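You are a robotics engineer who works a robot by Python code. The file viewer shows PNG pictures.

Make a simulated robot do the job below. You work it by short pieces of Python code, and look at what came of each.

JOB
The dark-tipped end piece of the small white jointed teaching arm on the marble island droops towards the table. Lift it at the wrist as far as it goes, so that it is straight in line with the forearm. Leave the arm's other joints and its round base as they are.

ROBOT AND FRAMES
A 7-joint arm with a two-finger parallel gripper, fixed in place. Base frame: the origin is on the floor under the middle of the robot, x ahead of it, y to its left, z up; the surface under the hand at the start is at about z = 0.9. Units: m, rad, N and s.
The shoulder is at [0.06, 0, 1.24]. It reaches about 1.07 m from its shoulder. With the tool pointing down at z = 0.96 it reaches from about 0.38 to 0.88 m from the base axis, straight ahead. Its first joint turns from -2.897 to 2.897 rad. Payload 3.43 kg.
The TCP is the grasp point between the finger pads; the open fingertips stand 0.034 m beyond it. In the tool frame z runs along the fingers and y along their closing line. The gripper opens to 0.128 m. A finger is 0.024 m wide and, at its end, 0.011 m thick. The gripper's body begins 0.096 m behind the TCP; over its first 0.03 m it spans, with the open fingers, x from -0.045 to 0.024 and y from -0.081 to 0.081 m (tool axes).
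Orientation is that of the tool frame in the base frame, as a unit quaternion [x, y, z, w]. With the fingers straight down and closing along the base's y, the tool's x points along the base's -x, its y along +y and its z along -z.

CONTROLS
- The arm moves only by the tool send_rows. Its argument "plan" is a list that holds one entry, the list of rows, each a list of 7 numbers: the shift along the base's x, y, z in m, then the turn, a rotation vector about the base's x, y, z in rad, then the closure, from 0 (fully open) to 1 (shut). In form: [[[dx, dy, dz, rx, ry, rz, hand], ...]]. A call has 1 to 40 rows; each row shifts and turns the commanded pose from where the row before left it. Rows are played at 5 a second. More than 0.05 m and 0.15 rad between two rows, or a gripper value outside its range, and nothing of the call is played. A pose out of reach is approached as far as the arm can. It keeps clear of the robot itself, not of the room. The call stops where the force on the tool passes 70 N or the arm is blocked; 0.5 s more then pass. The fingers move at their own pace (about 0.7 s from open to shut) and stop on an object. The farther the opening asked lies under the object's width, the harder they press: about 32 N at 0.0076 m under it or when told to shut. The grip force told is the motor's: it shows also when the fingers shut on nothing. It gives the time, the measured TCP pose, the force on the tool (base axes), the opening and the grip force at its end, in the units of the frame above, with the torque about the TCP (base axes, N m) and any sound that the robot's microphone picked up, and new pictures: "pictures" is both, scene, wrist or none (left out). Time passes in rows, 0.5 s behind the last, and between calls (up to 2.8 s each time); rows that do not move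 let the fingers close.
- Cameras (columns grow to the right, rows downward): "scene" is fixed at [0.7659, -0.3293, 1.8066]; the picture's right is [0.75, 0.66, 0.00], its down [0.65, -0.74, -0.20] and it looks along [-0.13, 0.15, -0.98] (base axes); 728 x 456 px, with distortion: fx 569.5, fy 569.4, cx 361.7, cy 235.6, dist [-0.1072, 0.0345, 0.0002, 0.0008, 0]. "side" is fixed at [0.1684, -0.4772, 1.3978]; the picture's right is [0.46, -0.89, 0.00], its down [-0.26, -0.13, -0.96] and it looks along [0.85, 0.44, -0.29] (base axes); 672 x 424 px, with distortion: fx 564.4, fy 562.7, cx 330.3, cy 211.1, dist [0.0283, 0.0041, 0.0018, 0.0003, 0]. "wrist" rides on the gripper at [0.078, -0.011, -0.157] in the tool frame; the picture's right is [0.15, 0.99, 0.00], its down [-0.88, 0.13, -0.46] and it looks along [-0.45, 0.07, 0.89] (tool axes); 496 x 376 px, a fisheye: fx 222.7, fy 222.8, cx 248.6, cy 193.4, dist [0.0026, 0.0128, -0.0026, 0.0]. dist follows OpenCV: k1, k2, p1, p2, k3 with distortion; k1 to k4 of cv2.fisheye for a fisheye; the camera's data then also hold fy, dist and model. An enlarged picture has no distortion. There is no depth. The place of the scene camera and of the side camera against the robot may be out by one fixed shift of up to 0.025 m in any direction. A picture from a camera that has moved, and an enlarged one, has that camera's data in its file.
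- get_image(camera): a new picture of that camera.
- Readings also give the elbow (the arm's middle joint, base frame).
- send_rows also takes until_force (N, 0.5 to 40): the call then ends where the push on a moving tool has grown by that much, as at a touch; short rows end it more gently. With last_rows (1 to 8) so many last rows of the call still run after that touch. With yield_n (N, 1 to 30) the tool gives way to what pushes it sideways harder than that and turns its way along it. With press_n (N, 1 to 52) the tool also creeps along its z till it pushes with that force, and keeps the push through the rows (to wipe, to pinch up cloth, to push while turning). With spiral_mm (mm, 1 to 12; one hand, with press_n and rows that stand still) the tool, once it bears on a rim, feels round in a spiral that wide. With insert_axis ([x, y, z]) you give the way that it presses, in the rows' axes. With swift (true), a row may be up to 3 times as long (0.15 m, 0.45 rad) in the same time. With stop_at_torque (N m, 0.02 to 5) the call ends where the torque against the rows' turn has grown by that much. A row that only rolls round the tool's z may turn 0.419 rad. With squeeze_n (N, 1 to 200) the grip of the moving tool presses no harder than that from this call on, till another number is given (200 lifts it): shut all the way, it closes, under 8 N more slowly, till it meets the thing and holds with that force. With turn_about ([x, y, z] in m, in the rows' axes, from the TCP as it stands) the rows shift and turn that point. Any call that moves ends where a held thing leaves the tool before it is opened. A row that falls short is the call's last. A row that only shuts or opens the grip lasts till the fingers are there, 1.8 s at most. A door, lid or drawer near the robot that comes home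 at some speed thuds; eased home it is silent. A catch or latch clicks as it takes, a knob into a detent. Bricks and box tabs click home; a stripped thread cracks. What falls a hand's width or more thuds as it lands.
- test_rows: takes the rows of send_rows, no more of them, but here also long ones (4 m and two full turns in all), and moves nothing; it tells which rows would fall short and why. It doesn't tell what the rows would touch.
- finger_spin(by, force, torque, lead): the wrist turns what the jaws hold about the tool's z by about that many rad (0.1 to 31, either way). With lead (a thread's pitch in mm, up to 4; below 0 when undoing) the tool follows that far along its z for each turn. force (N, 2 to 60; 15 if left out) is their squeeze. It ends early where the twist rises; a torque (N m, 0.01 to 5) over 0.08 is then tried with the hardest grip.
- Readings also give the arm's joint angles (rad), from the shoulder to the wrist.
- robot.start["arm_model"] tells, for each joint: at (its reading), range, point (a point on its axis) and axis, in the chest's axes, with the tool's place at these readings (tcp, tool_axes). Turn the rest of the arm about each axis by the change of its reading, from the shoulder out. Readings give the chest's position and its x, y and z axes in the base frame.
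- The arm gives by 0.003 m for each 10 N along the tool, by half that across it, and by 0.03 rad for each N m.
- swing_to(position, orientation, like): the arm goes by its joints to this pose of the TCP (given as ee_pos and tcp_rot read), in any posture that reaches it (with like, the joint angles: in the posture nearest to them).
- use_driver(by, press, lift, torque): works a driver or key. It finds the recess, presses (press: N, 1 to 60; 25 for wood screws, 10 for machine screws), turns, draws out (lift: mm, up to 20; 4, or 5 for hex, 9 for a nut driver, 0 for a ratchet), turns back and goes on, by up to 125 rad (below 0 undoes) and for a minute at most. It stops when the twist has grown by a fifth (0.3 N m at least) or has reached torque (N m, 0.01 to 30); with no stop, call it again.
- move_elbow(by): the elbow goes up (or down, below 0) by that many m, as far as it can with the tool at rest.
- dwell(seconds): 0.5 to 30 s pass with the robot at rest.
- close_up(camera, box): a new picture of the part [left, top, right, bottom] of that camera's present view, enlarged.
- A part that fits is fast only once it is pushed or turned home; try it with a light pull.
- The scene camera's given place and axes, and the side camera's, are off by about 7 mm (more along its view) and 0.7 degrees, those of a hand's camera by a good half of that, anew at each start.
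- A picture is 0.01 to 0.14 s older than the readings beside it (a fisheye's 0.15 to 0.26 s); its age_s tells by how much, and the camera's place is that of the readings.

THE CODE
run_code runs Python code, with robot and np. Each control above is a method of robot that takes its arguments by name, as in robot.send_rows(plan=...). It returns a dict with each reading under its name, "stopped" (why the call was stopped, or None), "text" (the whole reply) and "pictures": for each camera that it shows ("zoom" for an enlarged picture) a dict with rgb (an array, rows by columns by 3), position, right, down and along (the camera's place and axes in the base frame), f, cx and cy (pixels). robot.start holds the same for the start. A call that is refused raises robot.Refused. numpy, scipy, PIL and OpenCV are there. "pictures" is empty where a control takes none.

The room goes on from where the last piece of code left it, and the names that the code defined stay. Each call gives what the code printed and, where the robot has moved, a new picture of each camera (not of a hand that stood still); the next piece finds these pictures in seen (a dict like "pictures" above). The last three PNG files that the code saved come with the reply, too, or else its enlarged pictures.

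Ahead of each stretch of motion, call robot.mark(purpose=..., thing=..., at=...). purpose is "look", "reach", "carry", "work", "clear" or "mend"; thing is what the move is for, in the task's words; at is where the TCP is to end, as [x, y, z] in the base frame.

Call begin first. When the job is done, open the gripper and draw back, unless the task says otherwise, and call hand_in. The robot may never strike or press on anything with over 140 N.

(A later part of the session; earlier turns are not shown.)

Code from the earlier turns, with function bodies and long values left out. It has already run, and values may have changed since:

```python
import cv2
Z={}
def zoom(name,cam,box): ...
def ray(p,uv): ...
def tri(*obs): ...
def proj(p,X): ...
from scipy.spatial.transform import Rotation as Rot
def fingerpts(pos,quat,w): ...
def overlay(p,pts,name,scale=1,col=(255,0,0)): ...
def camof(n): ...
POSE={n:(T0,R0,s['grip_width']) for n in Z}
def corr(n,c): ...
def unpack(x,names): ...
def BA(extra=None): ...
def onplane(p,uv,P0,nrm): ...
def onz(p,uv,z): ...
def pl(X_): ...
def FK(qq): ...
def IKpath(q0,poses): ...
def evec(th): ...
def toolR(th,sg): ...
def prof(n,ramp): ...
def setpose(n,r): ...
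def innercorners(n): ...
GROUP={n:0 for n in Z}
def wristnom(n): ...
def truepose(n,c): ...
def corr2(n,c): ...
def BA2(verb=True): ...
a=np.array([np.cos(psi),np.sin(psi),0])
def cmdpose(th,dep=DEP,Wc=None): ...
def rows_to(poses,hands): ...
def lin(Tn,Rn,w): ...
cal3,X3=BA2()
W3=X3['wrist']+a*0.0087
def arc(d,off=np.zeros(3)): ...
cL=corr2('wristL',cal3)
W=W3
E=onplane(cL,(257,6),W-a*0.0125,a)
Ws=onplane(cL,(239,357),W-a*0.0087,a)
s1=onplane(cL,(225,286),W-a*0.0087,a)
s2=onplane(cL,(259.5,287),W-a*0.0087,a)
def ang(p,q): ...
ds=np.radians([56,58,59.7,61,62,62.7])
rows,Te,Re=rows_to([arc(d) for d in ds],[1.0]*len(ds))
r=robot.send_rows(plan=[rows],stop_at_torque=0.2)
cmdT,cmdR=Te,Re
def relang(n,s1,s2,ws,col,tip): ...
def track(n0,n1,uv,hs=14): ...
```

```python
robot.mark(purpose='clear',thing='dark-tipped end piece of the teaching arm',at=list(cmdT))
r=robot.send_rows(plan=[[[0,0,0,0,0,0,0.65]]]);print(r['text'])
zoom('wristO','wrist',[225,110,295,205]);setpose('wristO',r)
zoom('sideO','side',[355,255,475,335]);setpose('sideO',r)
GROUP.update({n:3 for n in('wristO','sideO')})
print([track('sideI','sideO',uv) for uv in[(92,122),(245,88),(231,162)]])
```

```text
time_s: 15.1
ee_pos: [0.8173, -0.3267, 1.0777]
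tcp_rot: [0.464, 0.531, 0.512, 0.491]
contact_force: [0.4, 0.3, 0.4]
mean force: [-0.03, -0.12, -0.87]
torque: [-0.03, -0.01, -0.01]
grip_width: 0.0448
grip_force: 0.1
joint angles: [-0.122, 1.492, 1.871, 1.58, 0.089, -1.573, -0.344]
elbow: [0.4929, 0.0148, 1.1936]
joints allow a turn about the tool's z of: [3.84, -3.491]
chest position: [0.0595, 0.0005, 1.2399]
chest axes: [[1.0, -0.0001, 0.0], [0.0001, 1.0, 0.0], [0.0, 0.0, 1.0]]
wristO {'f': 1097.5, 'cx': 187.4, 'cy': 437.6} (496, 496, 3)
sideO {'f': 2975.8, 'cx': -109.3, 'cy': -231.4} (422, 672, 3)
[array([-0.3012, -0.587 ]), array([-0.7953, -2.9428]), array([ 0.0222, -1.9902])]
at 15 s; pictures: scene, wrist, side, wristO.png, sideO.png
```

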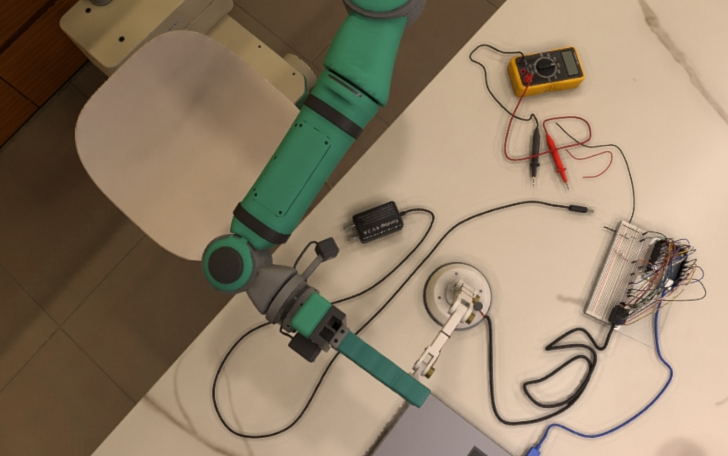

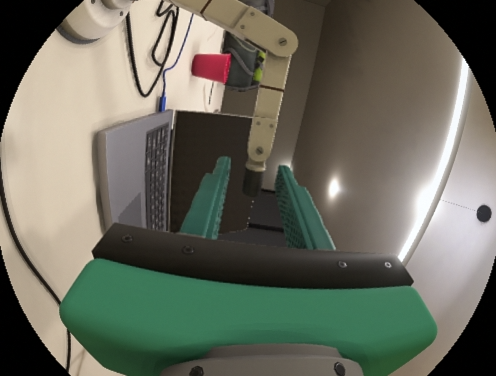

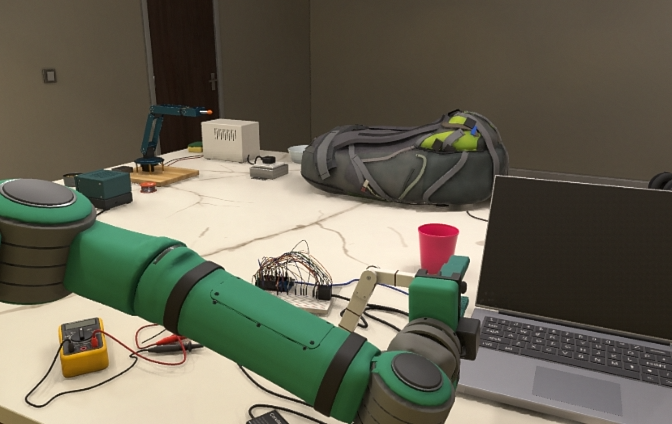

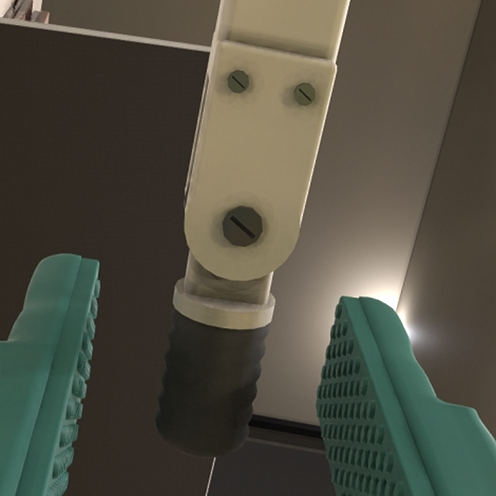

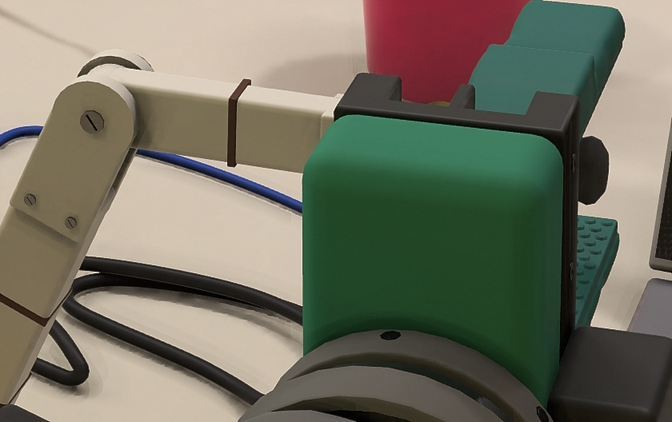

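```python
relang('wristO',(238.3,81.3),(304.5,93.8),(242.5,226.5),((173,296),(274,308)),((155,424),(250,434)))
```

```text
wristO forearm in tool -1.7432217426477172 end in tool 0.05006193660517353 -0.5697161201248371 w [ 0.0313 -0.0006  0.0018]
at 15 s; pictures: none, as the robot has not moved
```

```python
Tn=cmdT-0.14*a
w=prof(8,2)
rows,Te,Re=rows_to(lin(Tn,cmdR,w),[0.55,0.42,0.28,0.14,0,0,0,0])
t=robot.test_rows(plan=[rows]);print(t['text'])
if 'every row is in reach' in t['text']:
    robot.mark(purpose='clear',thing='dark-tipped end piece of the teaching arm',at=list(Te))
    r=robot.send_rows(plan=[rows]);print(r['text']);cmdT,cmdR=Te,Re
    zoom('sideP','side',[355,255,475,335]);setpose('sideP',r)
    zoom('sideQ','side',[290,240,490,410])
    zoom('sceneQ','scene',[380,250,520,400])
    print([track('sideI','sideP',uv) for uv in[(92,122),(245,88),(339,139),(422,171)]])
    print([track('scene0','sceneQ',uv,8) for uv in[(380,70),(331,142),(454,121),(345,250)]])
    print([track('side0','sideQ',uv,8) for uv in[(161,317),(234,334),(202,264),(284,95)]])
```

```text
every row is in reach
time_s: 17.1
ee_pos: [0.6761, -0.3372, 1.077]
tcp_rot: [0.466, 0.531, 0.511, 0.489]
contact_force: [0.4, 0.3, 0.3]
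torque: [-0.01, 0.0, -0.02]
grip_width: 0.128
grip_force: 0.0
joint angles: [-0.105, 1.477, 1.892, 1.918, 0.103, -1.93, -0.33]
elbow: [0.4924, 0.0066, 1.1863]
joints allow a turn about the tool's z of: [4.014, -3.665]
chest position: [0.0595, 0.0005, 1.2399]
chest axes: [[1.0, -0.0001, 0.0001], [0.0001, 1.0, 0.0], [-0.0001, 0.0, 1.0]]
sideP {'f': 2975.8, 'cx': -109.3, 'cy': -231.4} (422, 672, 3)
sideQ {'f': 1406.2, 'cx': 187.7, 'cy': -71.9} (422, 672, 3)
sceneQ {'f': 1690.0, 'cx': 98.2, 'cy': -42.8} (453, 728, 3)
[array([-0.3106, -0.604 ]), array([-0.79  , -2.9418]), array([  3.8282, -17.8944]), array([-3.5694, 58.488 ])]
[array([-0.2409,  0.3932]), array([-0.4846,  0.2466]), array([-0.3818,  0.5958]), array([ 0.6846, -0.4919])]
[array([0.2888, 0.1133]), array([0.4273, 0.2729]), array([0.4952, 0.0354]), array([-0.1089, -0.3279])]
at 17 s; pictures: scene, wrist, side, sideP.png, sideQ.png, sceneQ.png
```

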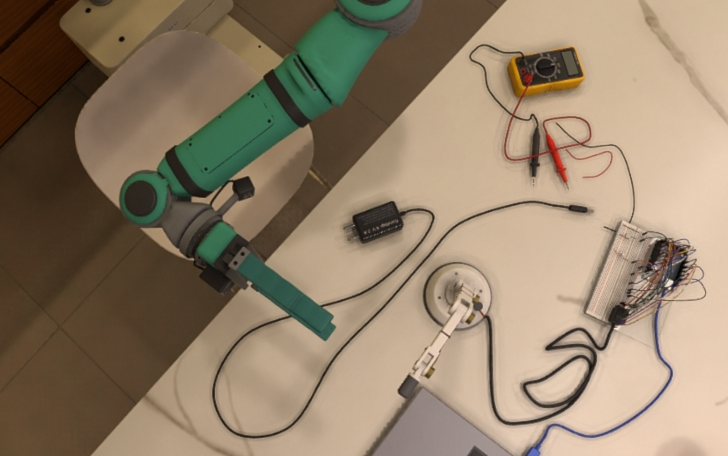

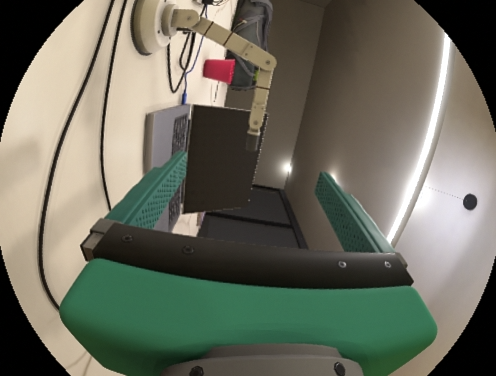

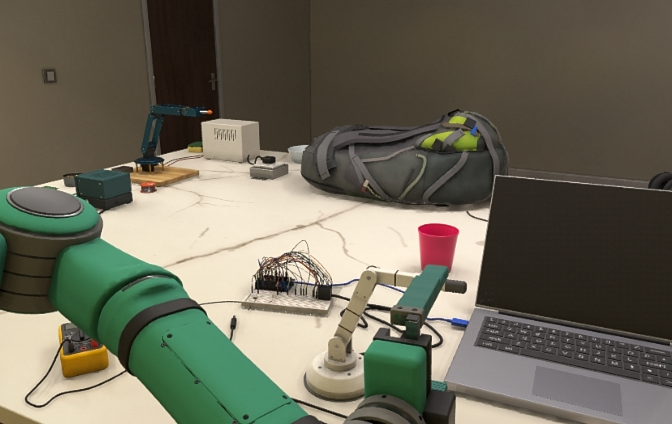

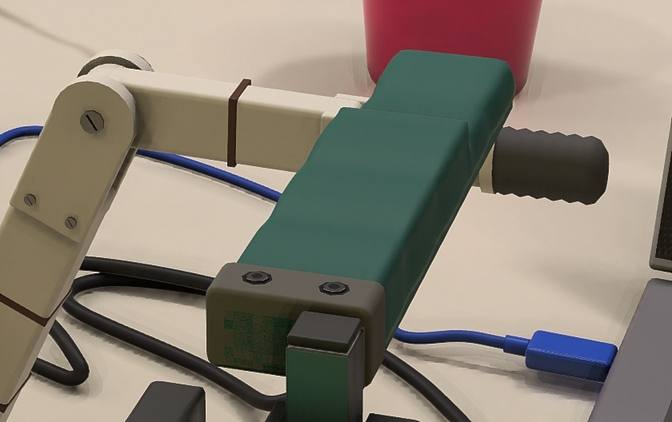

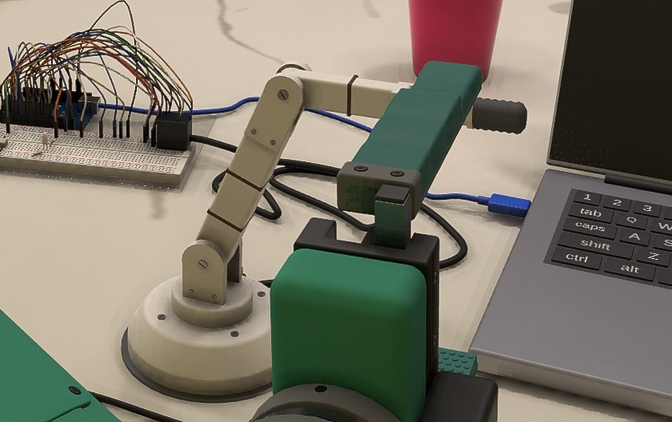

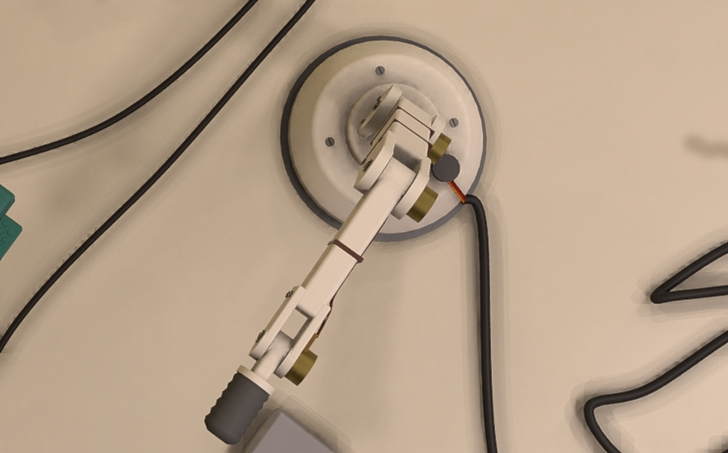

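```python
zoom('wristR','wrist',[205,45,305,165])
print([track('sideO','sideP',uv,10) for uv in[(600,150),(598,195),(245,85)]])
```

```text
wristR {'f': 734.7, 'cx': 221.4, 'cy': 589.8} (496, 496, 3)
[array([0.0465, 0.2851]), array([-0.0097, -0.0347]), array([ 0.0072, -0.0032])]
at 17 s; pictures: wristR.png
```

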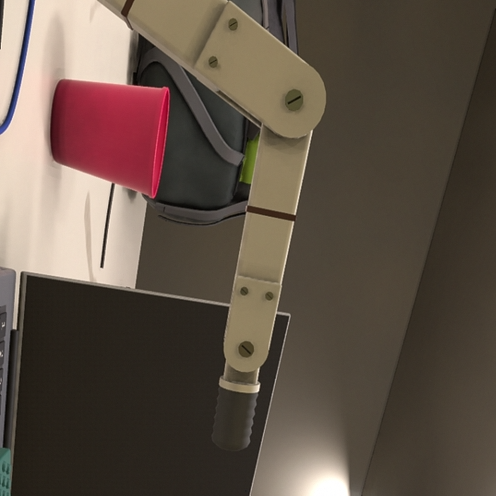

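Request:
hand_in()

```text
Handed in.
```

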